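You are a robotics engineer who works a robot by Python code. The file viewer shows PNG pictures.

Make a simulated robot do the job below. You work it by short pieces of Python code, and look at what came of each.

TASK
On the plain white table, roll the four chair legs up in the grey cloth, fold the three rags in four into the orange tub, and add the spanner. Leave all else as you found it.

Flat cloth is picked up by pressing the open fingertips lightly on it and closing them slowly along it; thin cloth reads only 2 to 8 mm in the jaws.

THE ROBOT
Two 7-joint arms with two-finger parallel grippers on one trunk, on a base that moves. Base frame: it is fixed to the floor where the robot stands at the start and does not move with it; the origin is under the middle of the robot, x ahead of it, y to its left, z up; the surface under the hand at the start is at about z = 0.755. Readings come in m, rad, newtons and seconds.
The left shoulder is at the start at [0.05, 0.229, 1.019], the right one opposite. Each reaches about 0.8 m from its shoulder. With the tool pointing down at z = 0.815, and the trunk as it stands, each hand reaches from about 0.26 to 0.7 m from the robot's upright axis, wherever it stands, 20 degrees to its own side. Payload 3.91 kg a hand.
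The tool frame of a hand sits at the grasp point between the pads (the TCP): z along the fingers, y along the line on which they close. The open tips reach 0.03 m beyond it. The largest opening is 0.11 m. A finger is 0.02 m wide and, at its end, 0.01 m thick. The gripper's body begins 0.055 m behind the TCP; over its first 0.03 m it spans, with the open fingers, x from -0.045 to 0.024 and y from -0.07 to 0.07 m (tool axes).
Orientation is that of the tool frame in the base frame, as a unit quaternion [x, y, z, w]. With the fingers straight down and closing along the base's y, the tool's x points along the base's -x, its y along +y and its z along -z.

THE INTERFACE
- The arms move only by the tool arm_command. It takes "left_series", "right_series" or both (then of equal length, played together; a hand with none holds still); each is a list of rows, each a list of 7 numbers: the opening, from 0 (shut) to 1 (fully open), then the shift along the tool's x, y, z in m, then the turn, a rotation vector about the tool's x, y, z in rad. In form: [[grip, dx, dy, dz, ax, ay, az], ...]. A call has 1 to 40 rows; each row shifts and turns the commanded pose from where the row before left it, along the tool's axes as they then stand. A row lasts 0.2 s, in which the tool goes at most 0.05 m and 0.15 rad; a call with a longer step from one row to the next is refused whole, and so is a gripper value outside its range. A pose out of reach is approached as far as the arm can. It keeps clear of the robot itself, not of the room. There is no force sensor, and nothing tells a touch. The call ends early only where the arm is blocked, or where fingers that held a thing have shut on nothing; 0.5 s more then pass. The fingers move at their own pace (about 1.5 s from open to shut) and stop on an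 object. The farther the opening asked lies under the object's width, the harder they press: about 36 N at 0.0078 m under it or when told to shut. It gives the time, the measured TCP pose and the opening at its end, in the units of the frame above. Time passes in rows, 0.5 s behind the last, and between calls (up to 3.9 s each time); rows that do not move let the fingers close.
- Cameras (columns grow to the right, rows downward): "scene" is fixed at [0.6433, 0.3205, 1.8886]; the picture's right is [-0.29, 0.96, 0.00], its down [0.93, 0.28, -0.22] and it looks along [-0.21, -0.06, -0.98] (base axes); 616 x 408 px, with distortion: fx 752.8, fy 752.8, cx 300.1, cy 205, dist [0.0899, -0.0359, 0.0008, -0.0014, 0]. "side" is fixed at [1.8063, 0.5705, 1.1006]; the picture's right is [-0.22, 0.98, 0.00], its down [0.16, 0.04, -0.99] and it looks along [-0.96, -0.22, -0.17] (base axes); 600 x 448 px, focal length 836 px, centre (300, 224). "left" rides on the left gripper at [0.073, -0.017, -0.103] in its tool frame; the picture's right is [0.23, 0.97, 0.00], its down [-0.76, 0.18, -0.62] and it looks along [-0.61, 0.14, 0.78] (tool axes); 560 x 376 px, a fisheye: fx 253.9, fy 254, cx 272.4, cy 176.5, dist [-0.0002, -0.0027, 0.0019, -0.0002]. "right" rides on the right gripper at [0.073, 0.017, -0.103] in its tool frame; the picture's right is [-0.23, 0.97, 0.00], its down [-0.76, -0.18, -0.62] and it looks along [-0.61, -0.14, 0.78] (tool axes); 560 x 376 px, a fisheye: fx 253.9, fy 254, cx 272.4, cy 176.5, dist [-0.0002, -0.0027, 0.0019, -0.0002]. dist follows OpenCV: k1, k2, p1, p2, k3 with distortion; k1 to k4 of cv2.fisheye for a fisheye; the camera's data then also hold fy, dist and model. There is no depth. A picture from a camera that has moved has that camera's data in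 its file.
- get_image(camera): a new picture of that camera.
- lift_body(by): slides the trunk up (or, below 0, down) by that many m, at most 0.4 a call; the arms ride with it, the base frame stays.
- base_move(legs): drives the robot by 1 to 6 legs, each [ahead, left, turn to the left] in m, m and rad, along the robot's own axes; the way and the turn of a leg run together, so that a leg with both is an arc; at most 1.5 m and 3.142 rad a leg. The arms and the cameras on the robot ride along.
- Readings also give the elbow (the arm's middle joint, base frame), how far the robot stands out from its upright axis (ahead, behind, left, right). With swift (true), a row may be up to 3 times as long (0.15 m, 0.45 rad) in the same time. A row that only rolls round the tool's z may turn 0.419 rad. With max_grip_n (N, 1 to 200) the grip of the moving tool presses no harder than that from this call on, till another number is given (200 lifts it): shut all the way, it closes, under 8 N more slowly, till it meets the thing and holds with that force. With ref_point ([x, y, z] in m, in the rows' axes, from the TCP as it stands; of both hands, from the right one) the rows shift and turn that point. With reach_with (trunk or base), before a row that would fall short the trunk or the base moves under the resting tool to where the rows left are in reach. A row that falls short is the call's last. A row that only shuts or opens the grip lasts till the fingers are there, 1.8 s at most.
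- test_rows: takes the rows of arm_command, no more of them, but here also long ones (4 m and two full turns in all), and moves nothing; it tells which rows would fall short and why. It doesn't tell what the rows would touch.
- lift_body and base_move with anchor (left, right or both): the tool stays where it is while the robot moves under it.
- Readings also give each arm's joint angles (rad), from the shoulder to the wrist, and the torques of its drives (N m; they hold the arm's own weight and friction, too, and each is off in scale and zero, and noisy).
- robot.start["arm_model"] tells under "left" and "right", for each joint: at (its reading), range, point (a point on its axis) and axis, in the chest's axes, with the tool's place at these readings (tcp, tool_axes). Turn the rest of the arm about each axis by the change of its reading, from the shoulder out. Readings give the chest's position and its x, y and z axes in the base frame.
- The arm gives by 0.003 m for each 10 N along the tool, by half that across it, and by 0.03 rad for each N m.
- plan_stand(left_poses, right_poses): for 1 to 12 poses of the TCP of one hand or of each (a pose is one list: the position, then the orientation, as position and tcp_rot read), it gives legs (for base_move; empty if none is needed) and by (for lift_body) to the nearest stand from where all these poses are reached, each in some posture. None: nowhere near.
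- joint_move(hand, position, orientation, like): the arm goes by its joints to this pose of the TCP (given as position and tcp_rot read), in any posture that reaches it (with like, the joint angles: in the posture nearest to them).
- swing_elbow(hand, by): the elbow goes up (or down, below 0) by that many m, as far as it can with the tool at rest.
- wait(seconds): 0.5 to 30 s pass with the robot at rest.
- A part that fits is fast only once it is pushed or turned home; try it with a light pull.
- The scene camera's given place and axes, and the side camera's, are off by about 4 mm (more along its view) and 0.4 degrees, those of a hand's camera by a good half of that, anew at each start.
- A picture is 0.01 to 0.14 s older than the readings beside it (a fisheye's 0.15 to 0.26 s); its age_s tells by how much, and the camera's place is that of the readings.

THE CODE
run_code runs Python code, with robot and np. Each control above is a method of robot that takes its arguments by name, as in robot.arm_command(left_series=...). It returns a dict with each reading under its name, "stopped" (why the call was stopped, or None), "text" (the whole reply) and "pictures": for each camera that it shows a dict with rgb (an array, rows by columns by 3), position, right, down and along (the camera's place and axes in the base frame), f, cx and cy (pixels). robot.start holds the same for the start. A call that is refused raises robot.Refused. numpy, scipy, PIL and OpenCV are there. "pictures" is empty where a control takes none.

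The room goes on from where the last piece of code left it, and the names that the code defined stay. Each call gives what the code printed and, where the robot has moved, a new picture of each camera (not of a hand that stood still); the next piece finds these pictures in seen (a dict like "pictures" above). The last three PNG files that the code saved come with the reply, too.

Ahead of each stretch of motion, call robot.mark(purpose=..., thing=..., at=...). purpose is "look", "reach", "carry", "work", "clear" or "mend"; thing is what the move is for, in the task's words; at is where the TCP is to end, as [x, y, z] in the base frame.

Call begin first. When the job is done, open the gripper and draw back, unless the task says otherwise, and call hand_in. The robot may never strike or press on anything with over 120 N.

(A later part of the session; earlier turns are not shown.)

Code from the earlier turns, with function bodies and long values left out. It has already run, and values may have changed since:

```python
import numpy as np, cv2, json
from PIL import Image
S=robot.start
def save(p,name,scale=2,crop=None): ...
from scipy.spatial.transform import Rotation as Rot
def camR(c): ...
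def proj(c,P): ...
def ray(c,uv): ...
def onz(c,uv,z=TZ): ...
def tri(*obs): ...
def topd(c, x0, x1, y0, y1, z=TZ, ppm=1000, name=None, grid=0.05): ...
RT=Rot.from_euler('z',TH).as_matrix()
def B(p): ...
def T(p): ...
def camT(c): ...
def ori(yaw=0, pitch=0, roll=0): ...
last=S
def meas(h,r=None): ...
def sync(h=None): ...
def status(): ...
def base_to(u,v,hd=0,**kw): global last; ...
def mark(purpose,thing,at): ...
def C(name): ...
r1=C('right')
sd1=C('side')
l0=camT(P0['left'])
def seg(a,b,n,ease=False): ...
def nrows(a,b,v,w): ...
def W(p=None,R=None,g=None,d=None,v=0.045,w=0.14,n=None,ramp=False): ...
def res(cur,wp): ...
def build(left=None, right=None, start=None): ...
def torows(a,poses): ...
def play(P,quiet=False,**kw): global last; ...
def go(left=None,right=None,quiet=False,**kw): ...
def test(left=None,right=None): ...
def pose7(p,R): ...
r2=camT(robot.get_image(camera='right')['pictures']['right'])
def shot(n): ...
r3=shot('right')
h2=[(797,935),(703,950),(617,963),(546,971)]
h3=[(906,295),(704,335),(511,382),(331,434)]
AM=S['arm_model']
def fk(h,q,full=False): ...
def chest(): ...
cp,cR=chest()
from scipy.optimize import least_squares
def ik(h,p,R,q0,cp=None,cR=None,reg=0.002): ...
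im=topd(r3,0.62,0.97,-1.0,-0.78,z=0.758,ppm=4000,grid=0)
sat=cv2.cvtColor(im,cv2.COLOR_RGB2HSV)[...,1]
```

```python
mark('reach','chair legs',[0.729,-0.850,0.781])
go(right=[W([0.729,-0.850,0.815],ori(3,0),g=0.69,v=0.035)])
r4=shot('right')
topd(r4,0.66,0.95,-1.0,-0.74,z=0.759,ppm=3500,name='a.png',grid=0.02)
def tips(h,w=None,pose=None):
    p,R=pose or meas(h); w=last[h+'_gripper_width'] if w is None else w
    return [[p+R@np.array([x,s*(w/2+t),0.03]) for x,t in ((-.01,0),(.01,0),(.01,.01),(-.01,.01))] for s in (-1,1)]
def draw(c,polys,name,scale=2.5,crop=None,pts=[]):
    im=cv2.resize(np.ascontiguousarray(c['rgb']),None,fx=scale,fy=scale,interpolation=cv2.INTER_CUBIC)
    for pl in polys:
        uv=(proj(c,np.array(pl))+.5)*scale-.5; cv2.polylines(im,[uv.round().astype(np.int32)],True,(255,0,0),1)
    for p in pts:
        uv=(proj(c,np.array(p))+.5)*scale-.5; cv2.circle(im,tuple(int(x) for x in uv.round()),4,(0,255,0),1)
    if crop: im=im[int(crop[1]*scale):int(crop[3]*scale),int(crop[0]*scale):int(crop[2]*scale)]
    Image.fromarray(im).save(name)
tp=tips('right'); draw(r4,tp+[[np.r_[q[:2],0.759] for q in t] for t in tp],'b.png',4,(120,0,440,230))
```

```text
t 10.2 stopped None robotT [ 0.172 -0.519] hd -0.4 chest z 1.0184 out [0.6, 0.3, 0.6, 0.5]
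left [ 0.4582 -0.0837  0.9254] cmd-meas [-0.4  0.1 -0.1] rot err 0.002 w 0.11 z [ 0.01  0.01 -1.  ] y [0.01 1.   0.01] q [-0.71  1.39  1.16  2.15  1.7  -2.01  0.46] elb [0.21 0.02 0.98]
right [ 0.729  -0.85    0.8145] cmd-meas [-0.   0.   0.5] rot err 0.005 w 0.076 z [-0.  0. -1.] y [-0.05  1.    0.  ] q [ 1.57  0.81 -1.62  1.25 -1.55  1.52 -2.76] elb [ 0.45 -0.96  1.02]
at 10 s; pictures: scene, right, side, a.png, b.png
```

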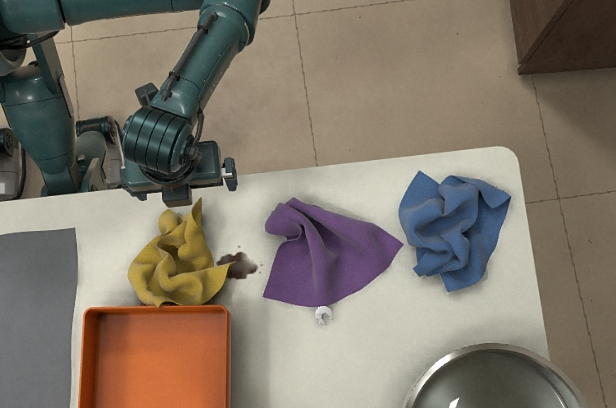

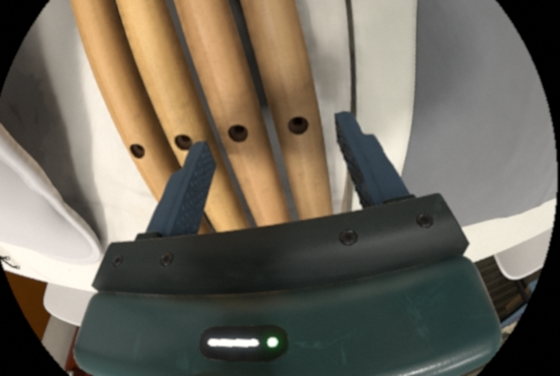

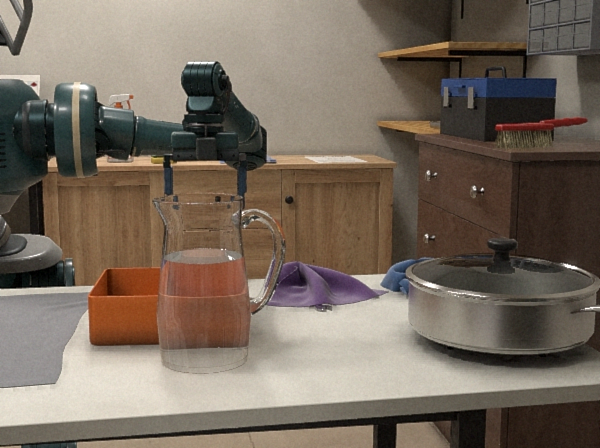

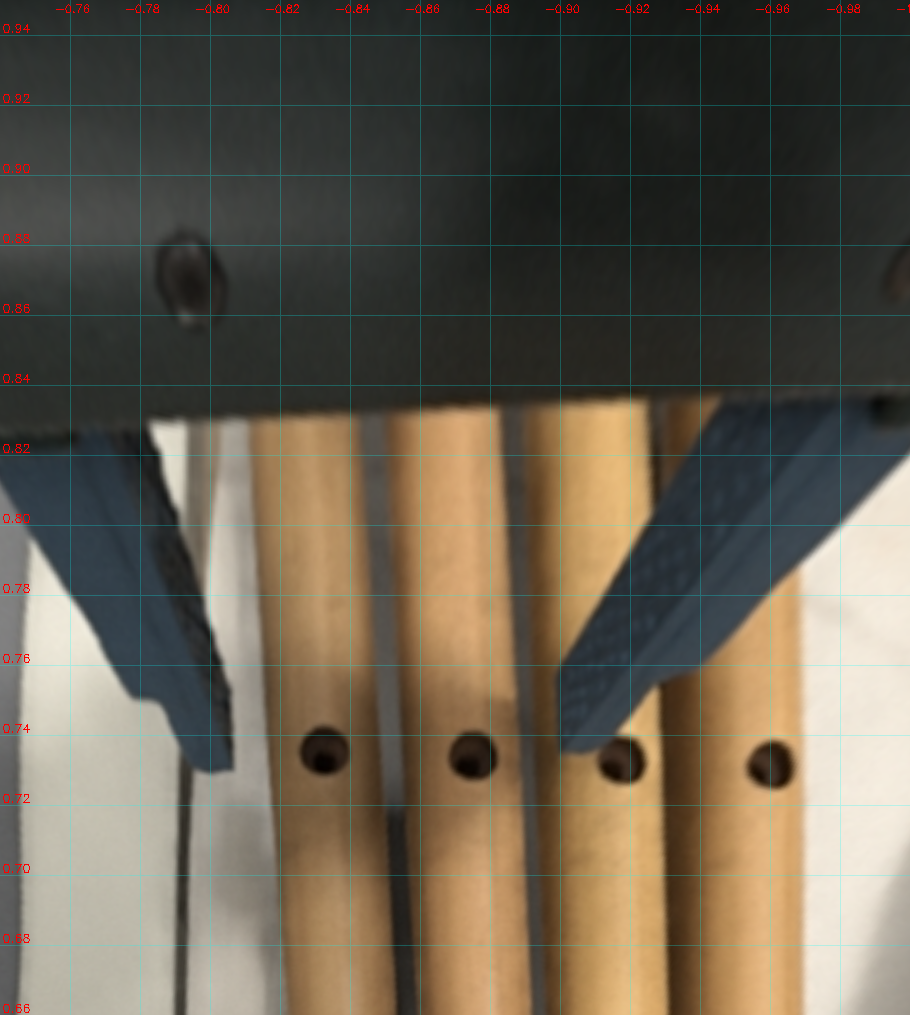

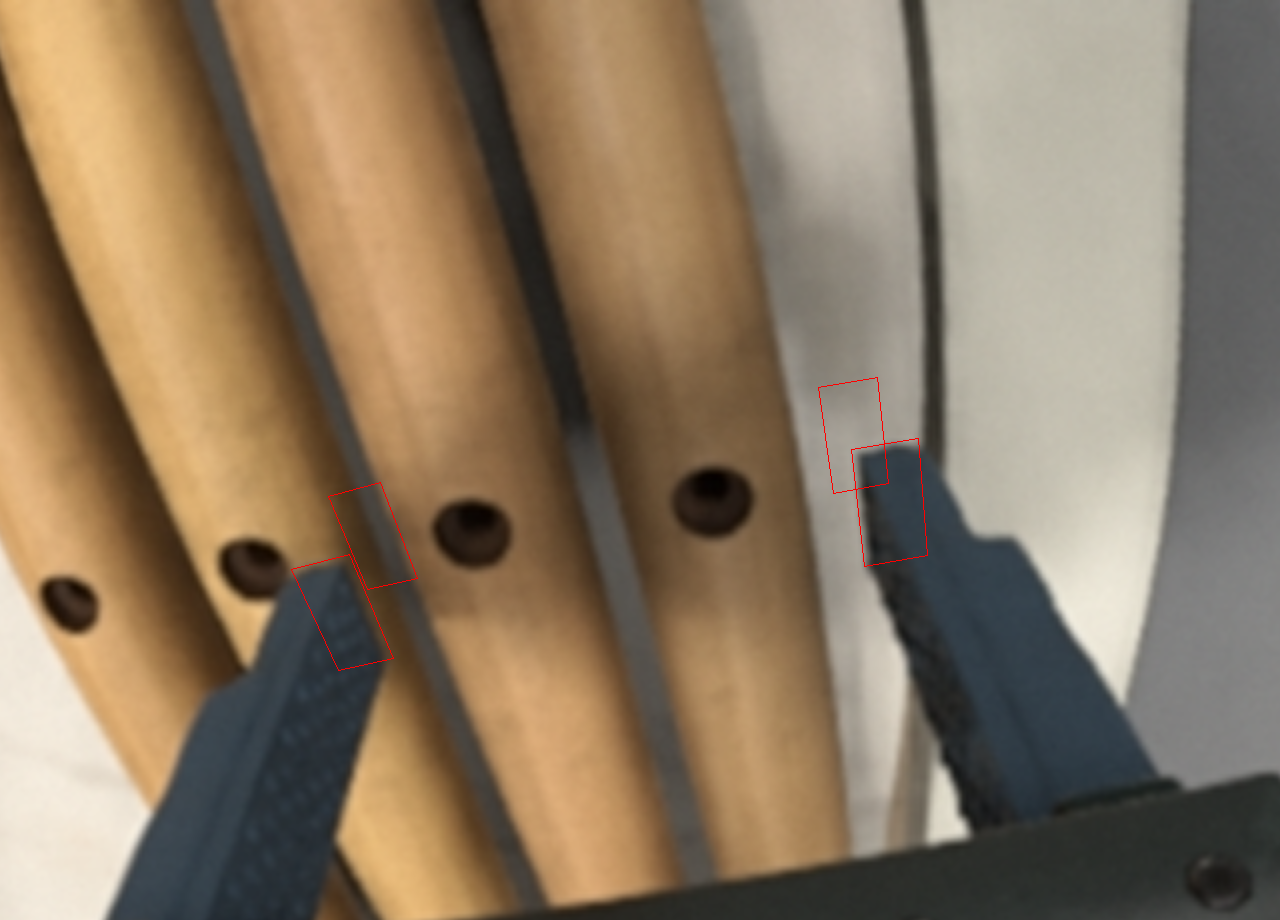

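```python
go(right=[W([0.729,-0.849,0.780],v=0.009),W(g=0.42,n=5,ramp=True),W(n=2)])
r5=shot('right'); save(r5,'a.png',2)
```

```text
t 22.9 stopped None robotT [ 0.172 -0.519] hd -0.4 chest z 1.0183 out [0.6, 0.3, 0.6, 0.5]
left [ 0.4582 -0.0837  0.9254] cmd-meas [-0.4  0.1 -0.1] rot err 0.002 w 0.11 z [ 0.01  0.01 -1.  ] y [0.01 1.   0.01] q [-0.71  1.39  1.16  2.15  1.7  -2.01  0.46] elb [0.21 0.02 0.98]
right [ 0.7286 -0.8491  0.7799] cmd-meas [0.4 0.1 0.1] rot err 0.002 w 0.0608 z [-0. -0. -1.] y [-0.05  1.   -0.  ] q [ 1.52  0.81 -1.64  1.25 -1.58  1.46 -2.75] elb [ 0.45 -0.96  1.  ]
at 23 s; pictures: scene, right, side, a.png
```

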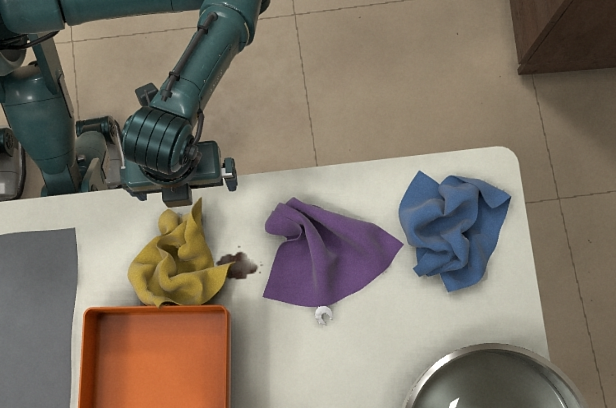

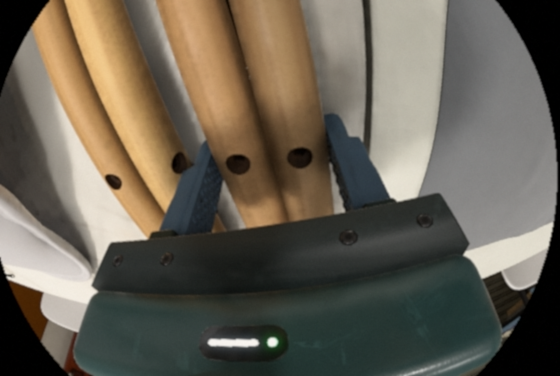

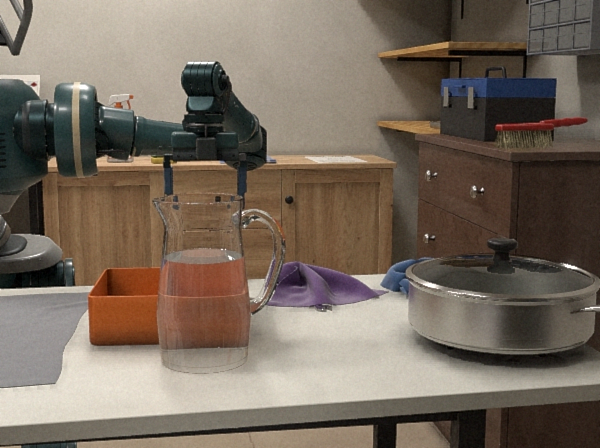

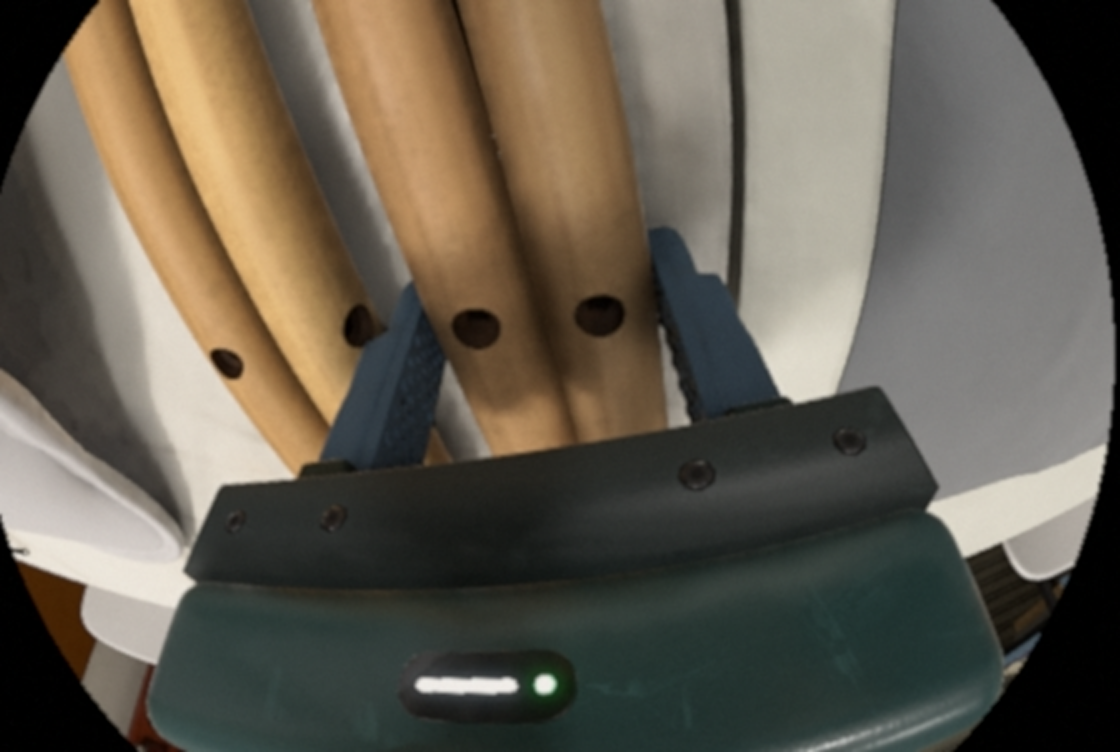

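```python
mark('carry','chair legs',[0.639,-0.512,0.794])
go(right=[W(d=[0,0,0.03],v=0.012),W([0.722,-0.83,0.85],v=0.025),W([0.645,-0.53,0.85],ori(-88),v=0.035),W([0.639,-0.512,0.82],ori(-92.3),v=0.02)])
r6=shot('right'); l6=shot('left')
topd(r6,0.4,1.0,-0.9,-0.2,z=0.757,ppm=1500,name='a.png')
save(l6,'b.png',2.5)
```

```text
t 27.3 stopped None robotT [ 0.172 -0.519] hd -0.4 chest z 1.0191 out [0.52, 0.3, 0.6, 0.33]
left [ 0.4584 -0.0836  0.9254] cmd-meas [-0.5  0.  -0.1] rot err 0.000 w 0.11 z [ 0.    0.01 -1.  ] y [0.01 1.   0.01] q [-0.7   1.39  1.14  2.15  1.69 -2.01  0.46] elb [0.21 0.02 0.98]
right [ 0.6387 -0.512   0.8182] cmd-meas [ 0.3 -0.   1.8] rot err 0.004 w 0.0608 z [ 0.  0. -1.] y [ 1.   -0.04  0.  ] q [ 1.61  0.2  -1.66  1.48 -1.52  1.49 -0.26] elb [ 0.53 -0.79  1.03]
at 27 s; pictures: scene, right, side, a.png, b.png
```

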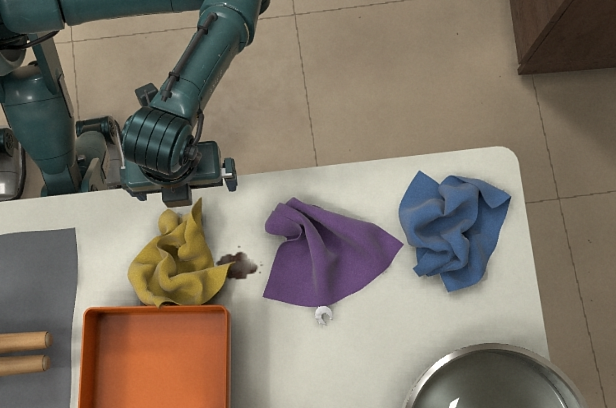

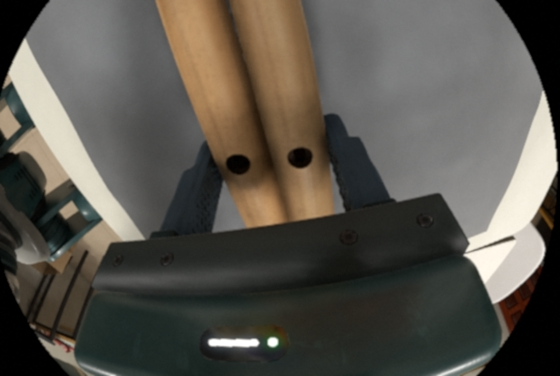

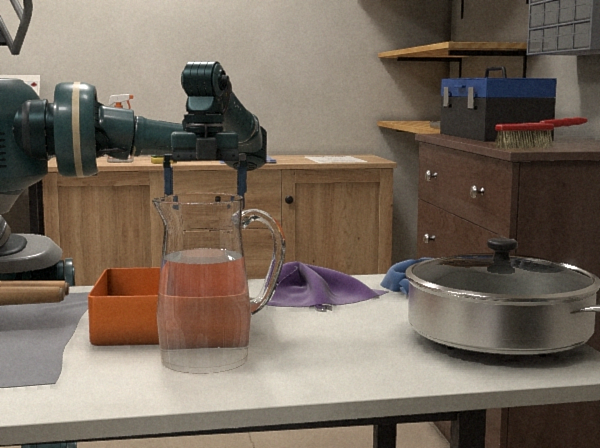

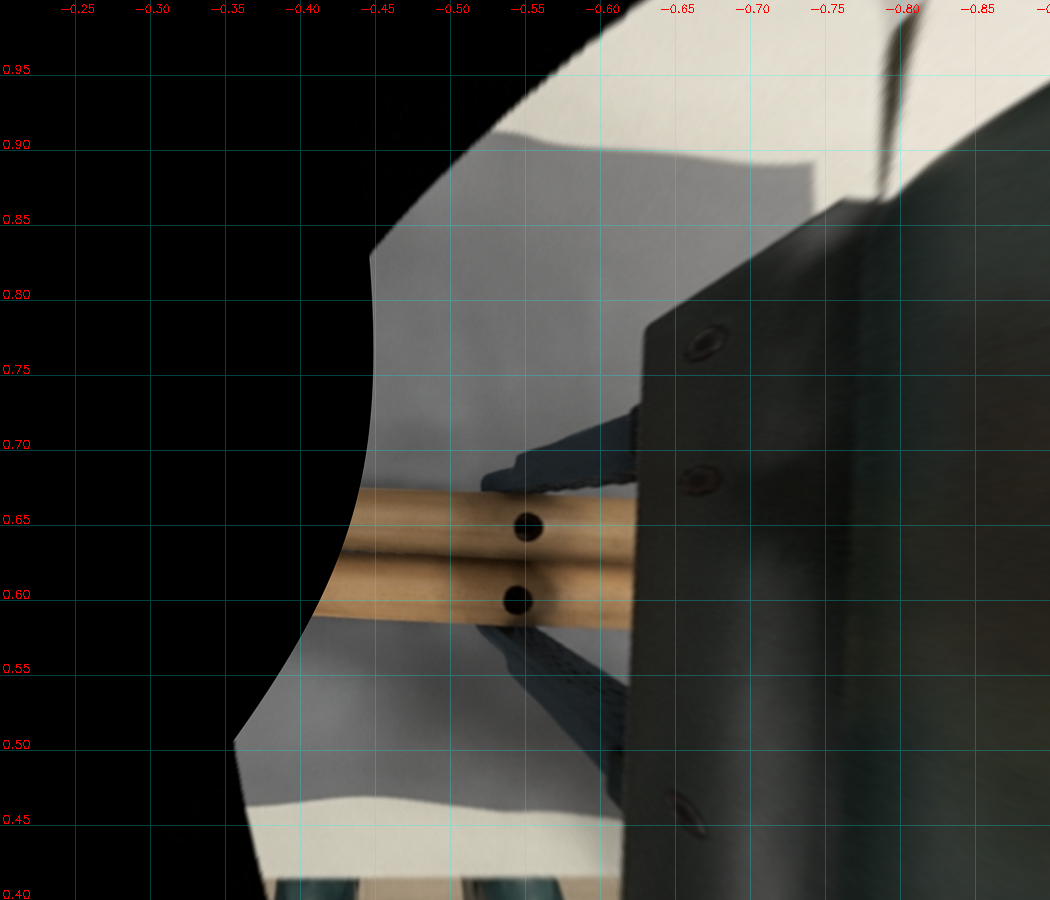

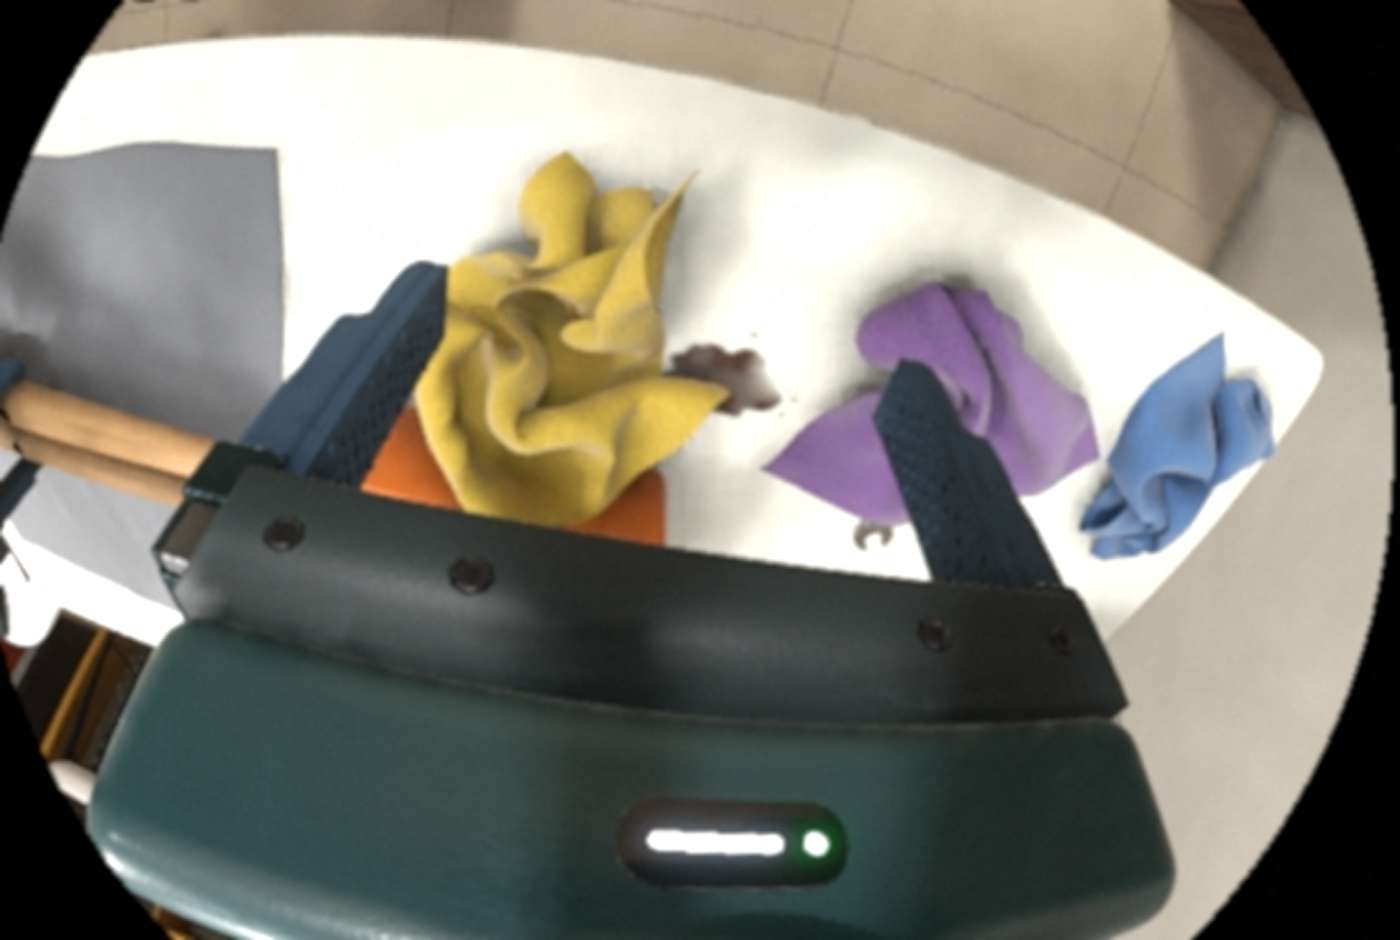

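```python
sc=C('scene'); sd=C('side')
print(tri((sc,(49,363)),(sd,(65,294))))
print(onz(sc,(48,339),0.797),onz(sc,(49,363),0.797),onz(sc,(73.5,340),0.757),onz(sc,(72,365),0.757))
save(sc,'a.png',6,(0,290,130,408)); save(sd,'b.png',6,(0,260,130,400))
```

```text
(array([ 0.66207738, -0.3054571 ,  0.79850592]), [7.186088002438386e-05, 9.521958163080954e-05])
[ 0.62877305 -0.3065101   0.797     ] [ 0.66199165 -0.30601139  0.797     ] [ 0.63130635 -0.28284072  0.757     ] [ 0.66672544 -0.28618951  0.757     ]
at 27 s; pictures: a.png, b.png
```

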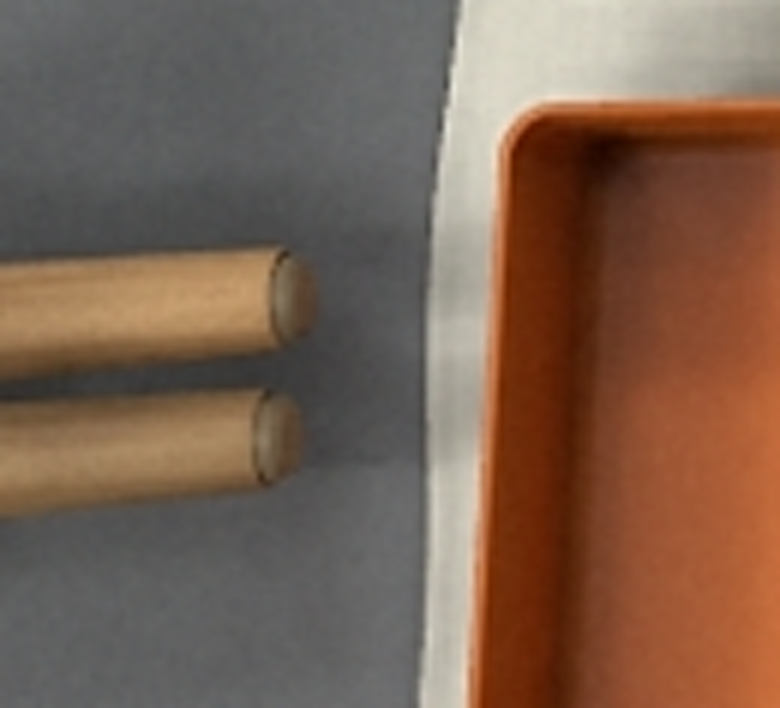

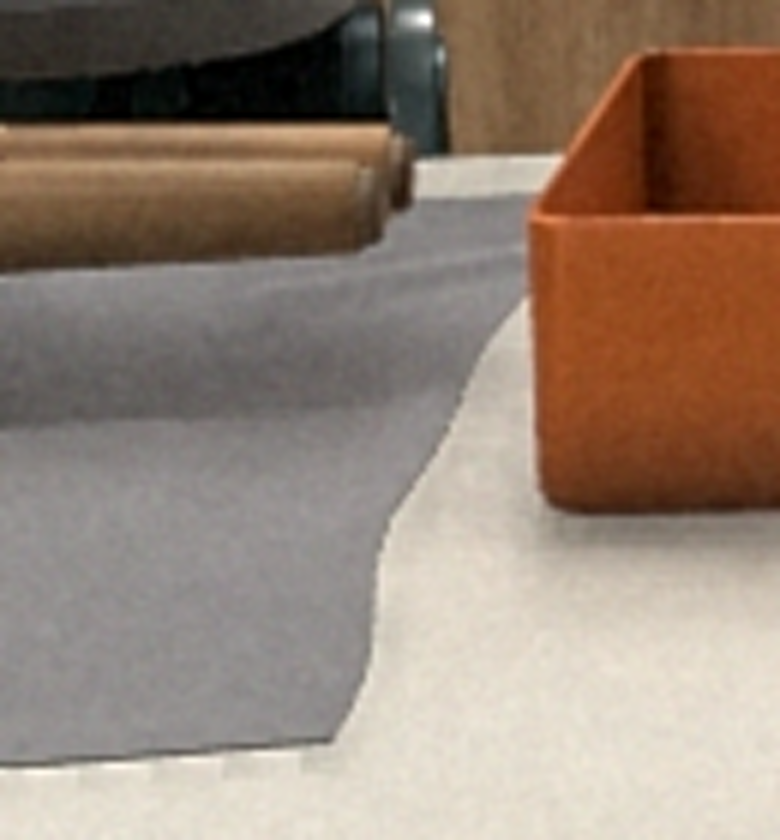

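```python
go(right=[W([0.639,-0.510,0.7945],v=0.008),W(n=1),W(g=0.70,n=3,ramp=True),W(n=1)],quiet=True)
mark('reach','chair legs',[0.728,-0.915,0.815])
go(right=[W(d=[0,0,0.045],v=0.02),W([0.655,-0.57,0.87],ori(-78),v=0.04),W([0.726,-0.89,0.85],ori(-3),g=0.42),W([0.728,-0.913,0.815],ori(1),v=0.025)])
r7=shot('right')
topd(r7,0.64,0.86,-1.04,-0.80,z=0.759,ppm=3500,name='a.png',grid=0.02)
tp=tips('right'); draw(r7,tp+[[np.r_[q[:2],0.759] for q in t] for t in tp],'b.png',4,(120,0,440,230))
```

```text
t 40.3 stopped None robotT [ 0.172 -0.519] hd -0.4 chest z 1.0191 out [0.6, 0.3, 0.6, 0.52]
left [ 0.4583 -0.0836  0.9257] cmd-meas [-0.4 -0.  -0.4] rot err 0.002 w 0.11 z [ 0.01  0.01 -1.  ] y [0.01 1.   0.01] q [-0.69  1.39  1.14  2.15  1.69 -2.01  0.46] elb [0.21 0.02 0.98]
right [ 0.7281 -0.9131  0.8144] cmd-meas [-0.1  0.1  0.6] rot err 0.004 w 0.0461 z [ 0.  0. -1.] y [-0.02  1.    0.  ] q [ 1.58  0.88 -1.64  1.16 -1.54  1.52 -2.89] elb [ 0.43 -0.98  1.02]
at 40 s; pictures: scene, right, side, a.png, b.png
```

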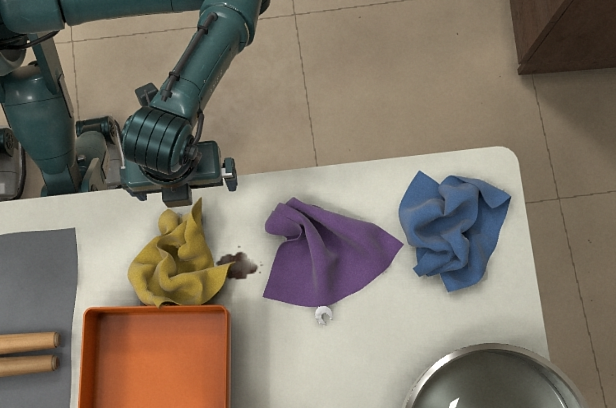

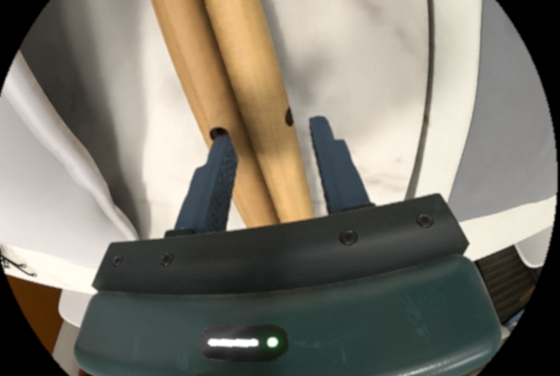

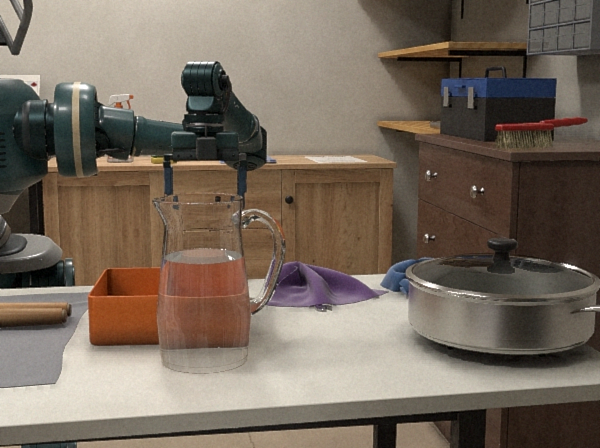

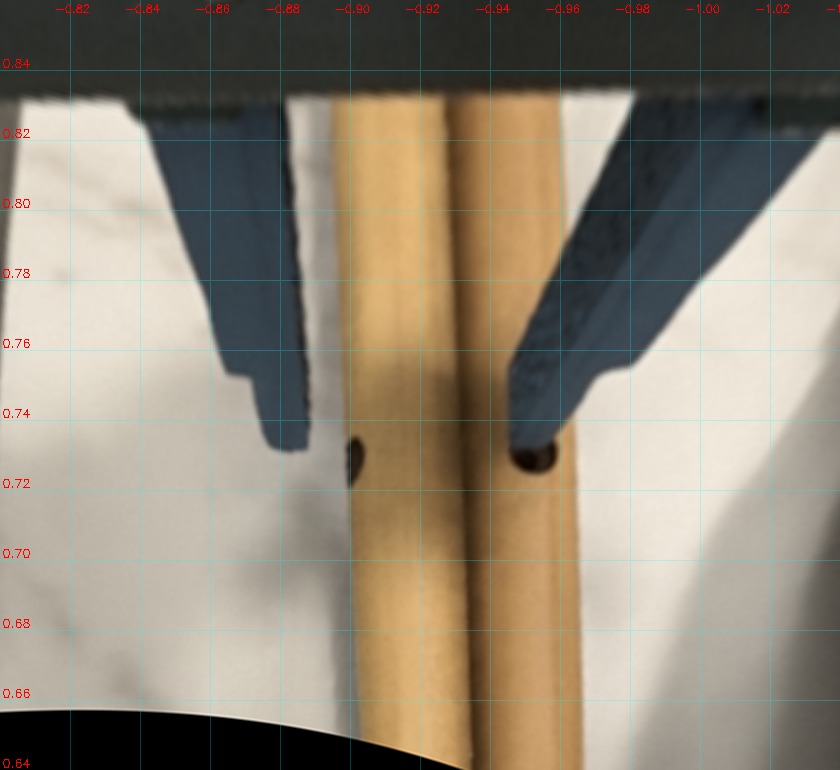

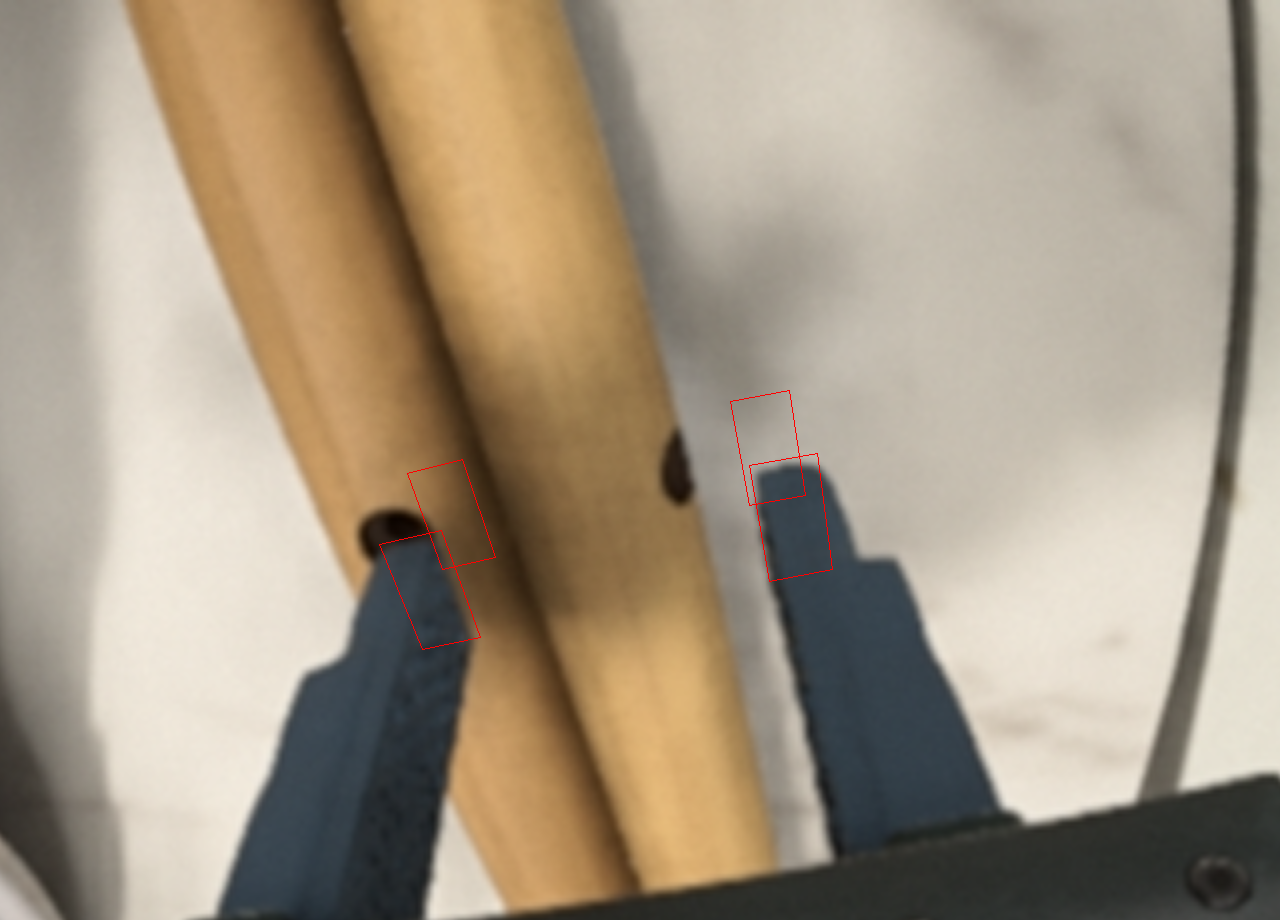

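```python
mark('reach','chair legs',[0.728,-0.9035,0.780])
go(right=[W([0.728,-0.9035,0.803],ori(1.7),v=0.008),W([0.728,-0.9035,0.780],v=0.006),W(g=0.15,n=4,ramp=True),W(n=2)])
r8=shot('right'); save(r8,'a.png',2)
sc=C('scene'); print(onz(sc,(55,339),0.772),onz(sc,(54,363),0.772))
```

```text
t 43.5 stopped None robotT [ 0.172 -0.519] hd -0.4 chest z 1.019 out [0.6, 0.3, 0.6, 0.51]
left [ 0.4581 -0.0835  0.9254] cmd-meas [-0.3 -0.1 -0.1] rot err 0.002 w 0.11 z [ 0.01  0.01 -1.  ] y [0.01 1.   0.01] q [-0.7   1.39  1.14  2.15  1.69 -2.01  0.46] elb [0.21 0.02 0.98]
right [ 0.7283 -0.9035  0.7798] cmd-meas [-0.3  0.   0.2] rot err 0.003 w 0.0302 z [ 0.  0. -1.] y [-0.03  1.    0.  ] q [ 1.52  0.87 -1.64  1.17 -1.56  1.45 -2.87] elb [ 0.44 -0.97  1.  ]
[ 0.62791842 -0.30461749  0.772     ] [ 0.66156516 -0.30697746  0.772     ]
at 44 s; pictures: scene, right, side, a.png
```

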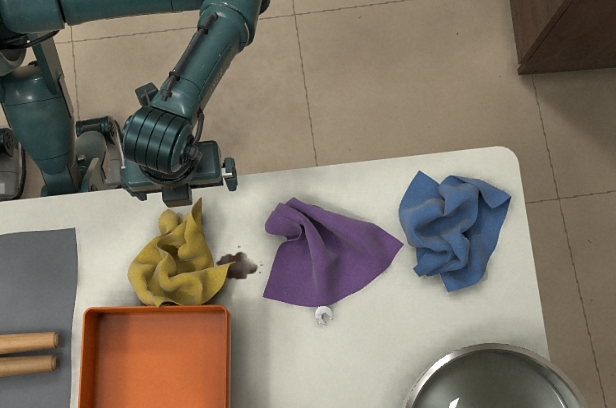

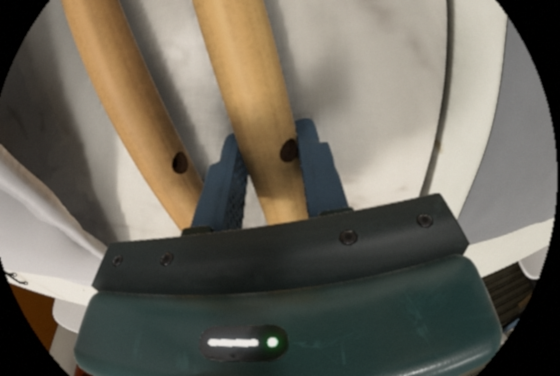

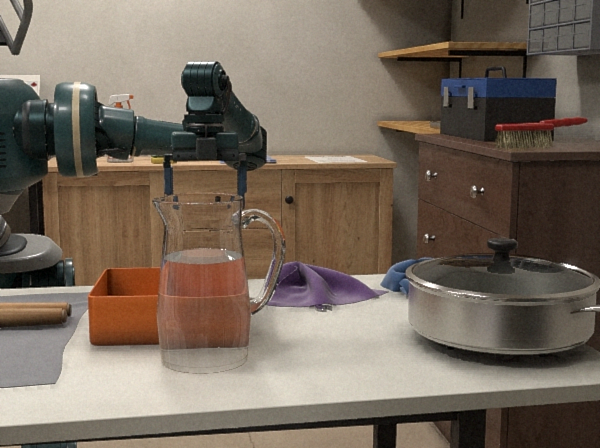

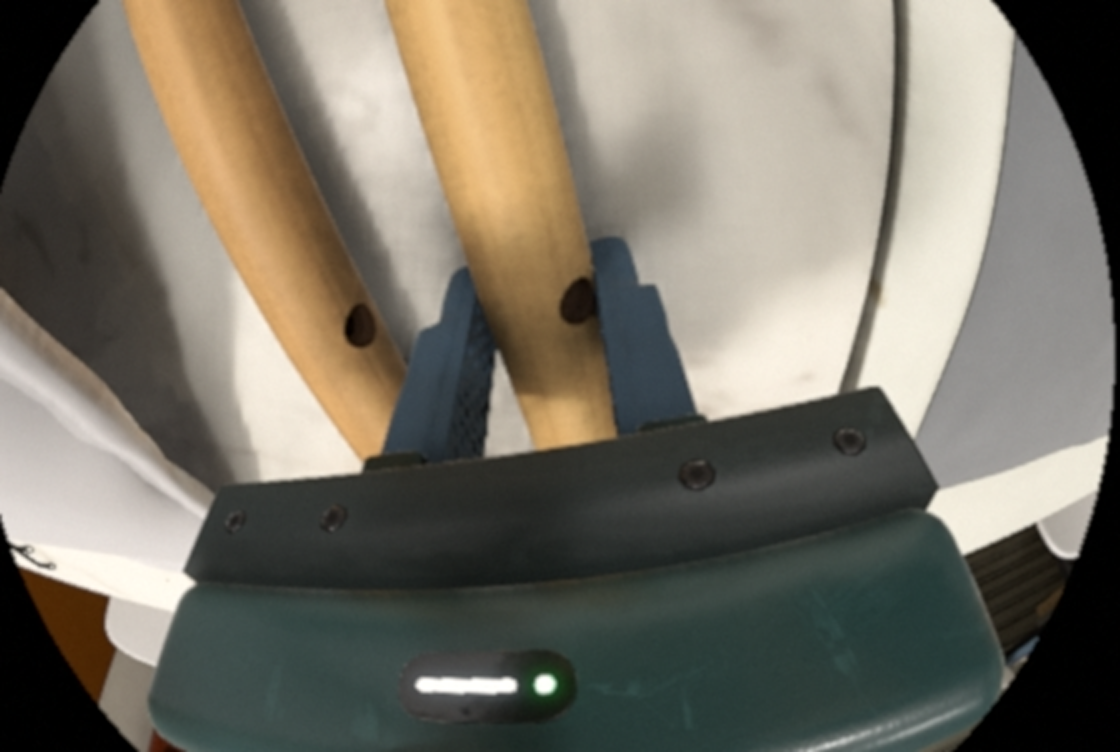

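```python
mark('carry','chair legs',[0.697,-0.512,0.794])
go(right=[W(d=[0,0,0.03],v=0.015),W([0.724,-0.87,0.85],v=0.03),W([0.70,-0.53,0.85],ori(-88),v=0.04),W([0.697,-0.512,0.82],ori(-92.3),v=0.02),W([0.697,-0.512,0.7938],v=0.008),W(n=1),W(d=[0.002,0,0],g=0.335,n=2,ramp=True),W(n=2)])
r9=shot('right'); save(r9,'a.png',2)
mark('reach','chair legs',[0.728,-0.955,0.815])
test(right=[W(d=[0,0,0.045],v=0.02),W([0.705,-0.58,0.87],ori(-78),v=0.04),W([0.724,-0.92,0.85],ori(-3),g=0.5),W([0.726,-0.952,0.82],ori(0),v=0.025)])
```

```text
t 49.3 stopped None robotT [ 0.172 -0.519] hd -0.4 chest z 1.0185 out [0.58, 0.3, 0.6, 0.31]
left [ 0.4581 -0.0837  0.9254] cmd-meas [-0.3  0.  -0.1] rot err 0.002 w 0.11 z [ 0.01  0.01 -1.  ] y [0.01 1.   0.01] q [-0.69  1.39  1.14  2.15  1.69 -2.01  0.46] elb [0.21 0.02 0.98]
right [ 0.699  -0.5127  0.7941] cmd-meas [-0.   0.7 -0.3] rot err 0.005 w 0.0374 z [ 0.  0. -1.] y [ 1.   -0.04  0.  ] q [ 1.55  0.11 -1.66  1.16 -1.55  1.48 -0.48] elb [ 0.53 -0.76  1.01]
17 rows: every row is in reach
at 49 s; pictures: scene, right, side, a.png
```

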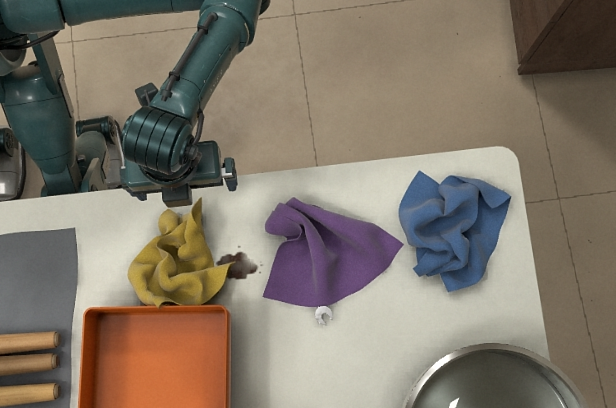

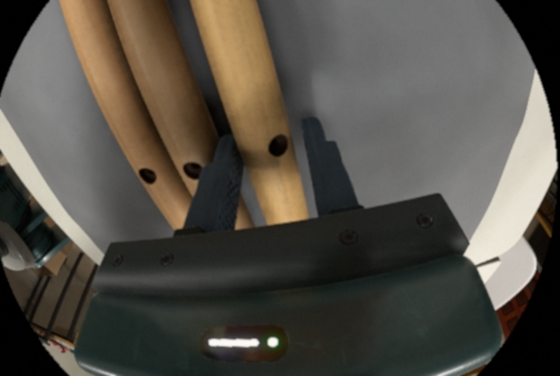

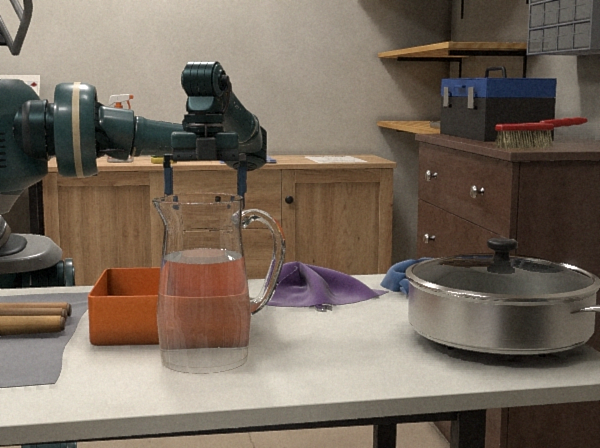

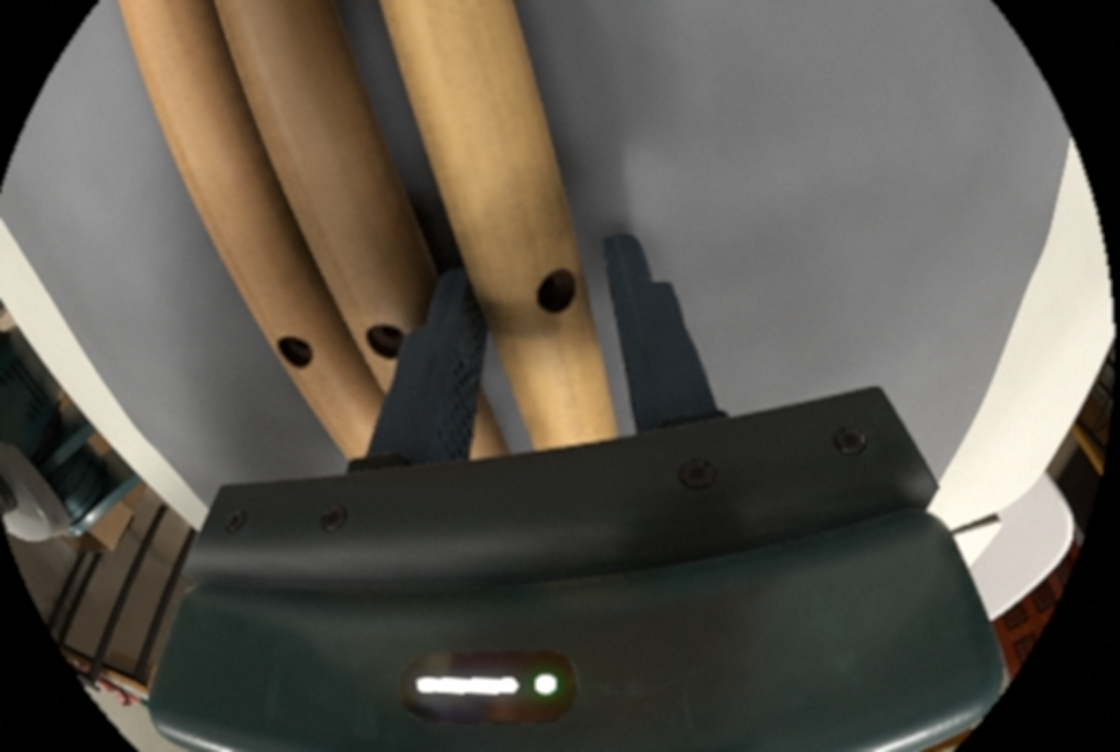

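```python
mark('work','chair legs',[0.686,-0.512,0.8135])
go(right=[W([0.699,-0.512,0.8135],v=0.01),W([0.6865,-0.512,0.8135],g=0.25,n=3,ramp=True),W(n=1)],quiet=True)
mark('reach','chair legs',[0.726,-0.952,0.82])
go(right=[W(d=[0,0,0.025],v=0.015),W([0.70,-0.58,0.87],ori(-78),v=0.04,g=0.5),W([0.724,-0.92,0.85],ori(-3)),W([0.726,-0.952,0.82],ori(0),v=0.025)])
r7=shot('right')
topd(r7,0.64,0.86,-1.08,-0.84,z=0.759,ppm=3500,name='a.png',grid=0.02)
```

```text
t 54.3 stopped None robotT [ 0.172 -0.519] hd -0.4 chest z 1.0175 out [0.6, 0.3, 0.6, 0.52]
left [ 0.4582 -0.0836  0.9255] cmd-meas [-0.4 -0.1 -0.2] rot err 0.002 w 0.11 z [ 0.01  0.01 -1.  ] y [0.01 1.   0.01] q [-0.69  1.39  1.14  2.15  1.7  -2.01  0.46] elb [0.21 0.02 0.98]
right [ 0.7259 -0.9526  0.8191] cmd-meas [0.1 0.6 0.9] rot err 0.006 w 0.0553 z [-0. -0. -1.] y [ 0.  1. -0.] q [ 1.59  0.91 -1.64  1.08 -1.54  1.54 -2.98] elb [ 0.43 -0.98  1.02]
at 54 s; pictures: scene, right, side, a.png
```

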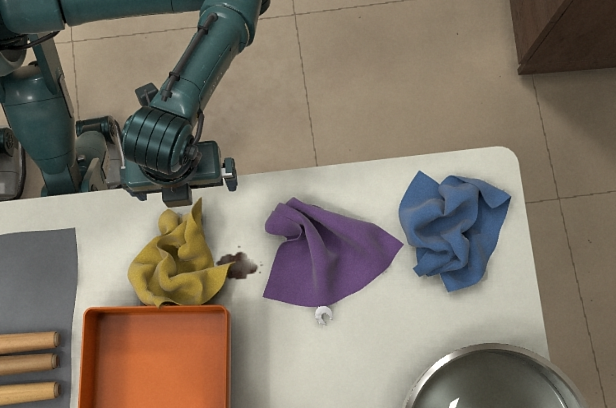

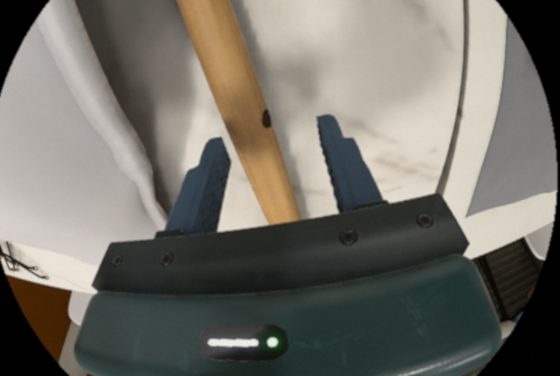

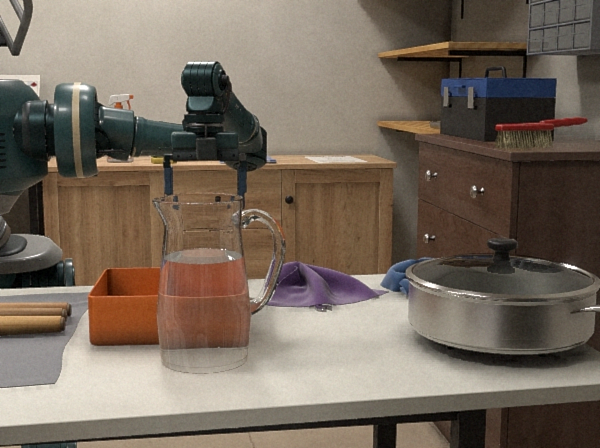

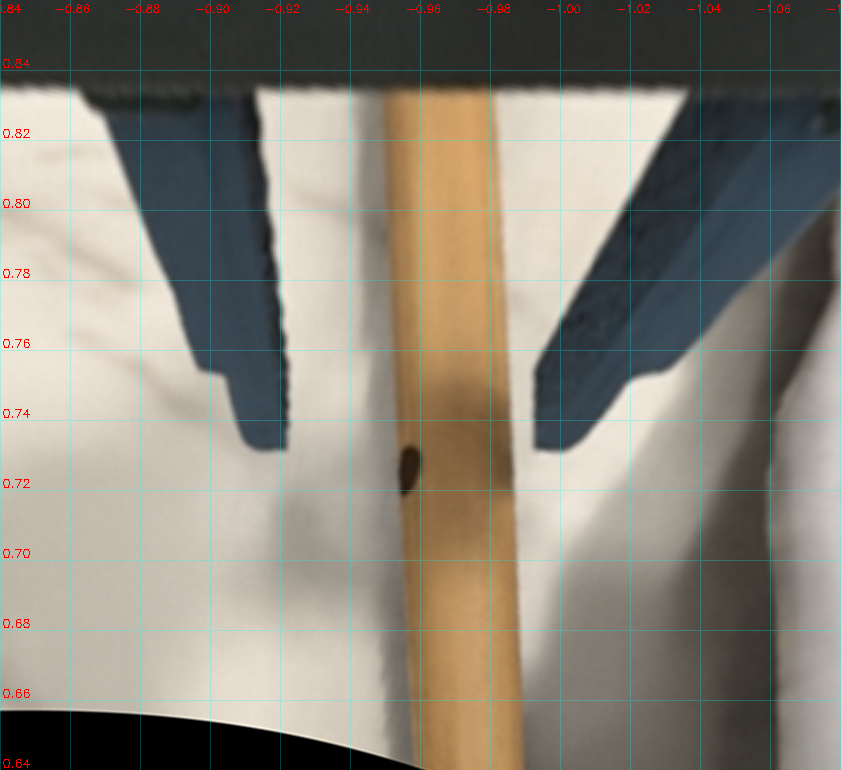

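```python
mark('reach','chair legs',[0.726,-0.968,0.780])
wp=[W([0.726,-0.967,0.80],ori(1),v=0.015),W([0.726,-0.968,0.780],v=0.01),W(g=0.15,n=4,ramp=True),W(n=2)]
test(right=wp)
ok=go(right=wp)
if ok and 0.027<last['right_gripper_width']<0.034:
    mark('carry','chair legs',[0.639,-0.512,0.822])
    go(right=[W(d=[0,0.003,0.03],v=0.015),W([0.72,-0.92,0.86],ori(-4),v=0.03),W([0.645,-0.53,0.865],ori(-88),v=0.04),W([0.639,-0.512,0.845],ori(-92.3),v=0.02)])
    r8=shot('right'); topd(r8,0.55,0.78,-0.65,-0.42,z=0.772,ppm=4000,name='a.png',grid=0.02)
```

```text
11 rows: right hand would fall short: row 2 (row 2: joint 7 at its end (1 is at the shoulder); short by 0.009 m and 0.017 rad; another posture of the arm reaches the last pose; with reach_with the robot looks for a place from which the rows are in reach)
t 55.0 stopped None robotT [ 0.172 -0.519] hd -0.4 chest z 1.0175 out [0.6, 0.3, 0.6, 0.52]
left [ 0.4581 -0.0837  0.9255] cmd-meas [-0.3  0.  -0.2] rot err 0.002 w 0.11 z [ 0.01  0.01 -1.  ] y [0.01 1.   0.01] q [-0.69  1.39  1.14  2.15  1.7  -2.01  0.46] elb [0.21 0.02 0.98]
right [ 0.7242 -0.9624  0.8063] cmd-meas [  1.8  -5.6 -26.3] rot err 0.012 w 0.0553 z [-0. -0. -1.] y [-0.01  1.   -0.  ] q [ 1.56  0.92 -1.64  1.06 -1.54  1.51 -3.01] elb [ 0.43 -0.98  1.01]
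at 55 s; pictures: scene, right, side
```

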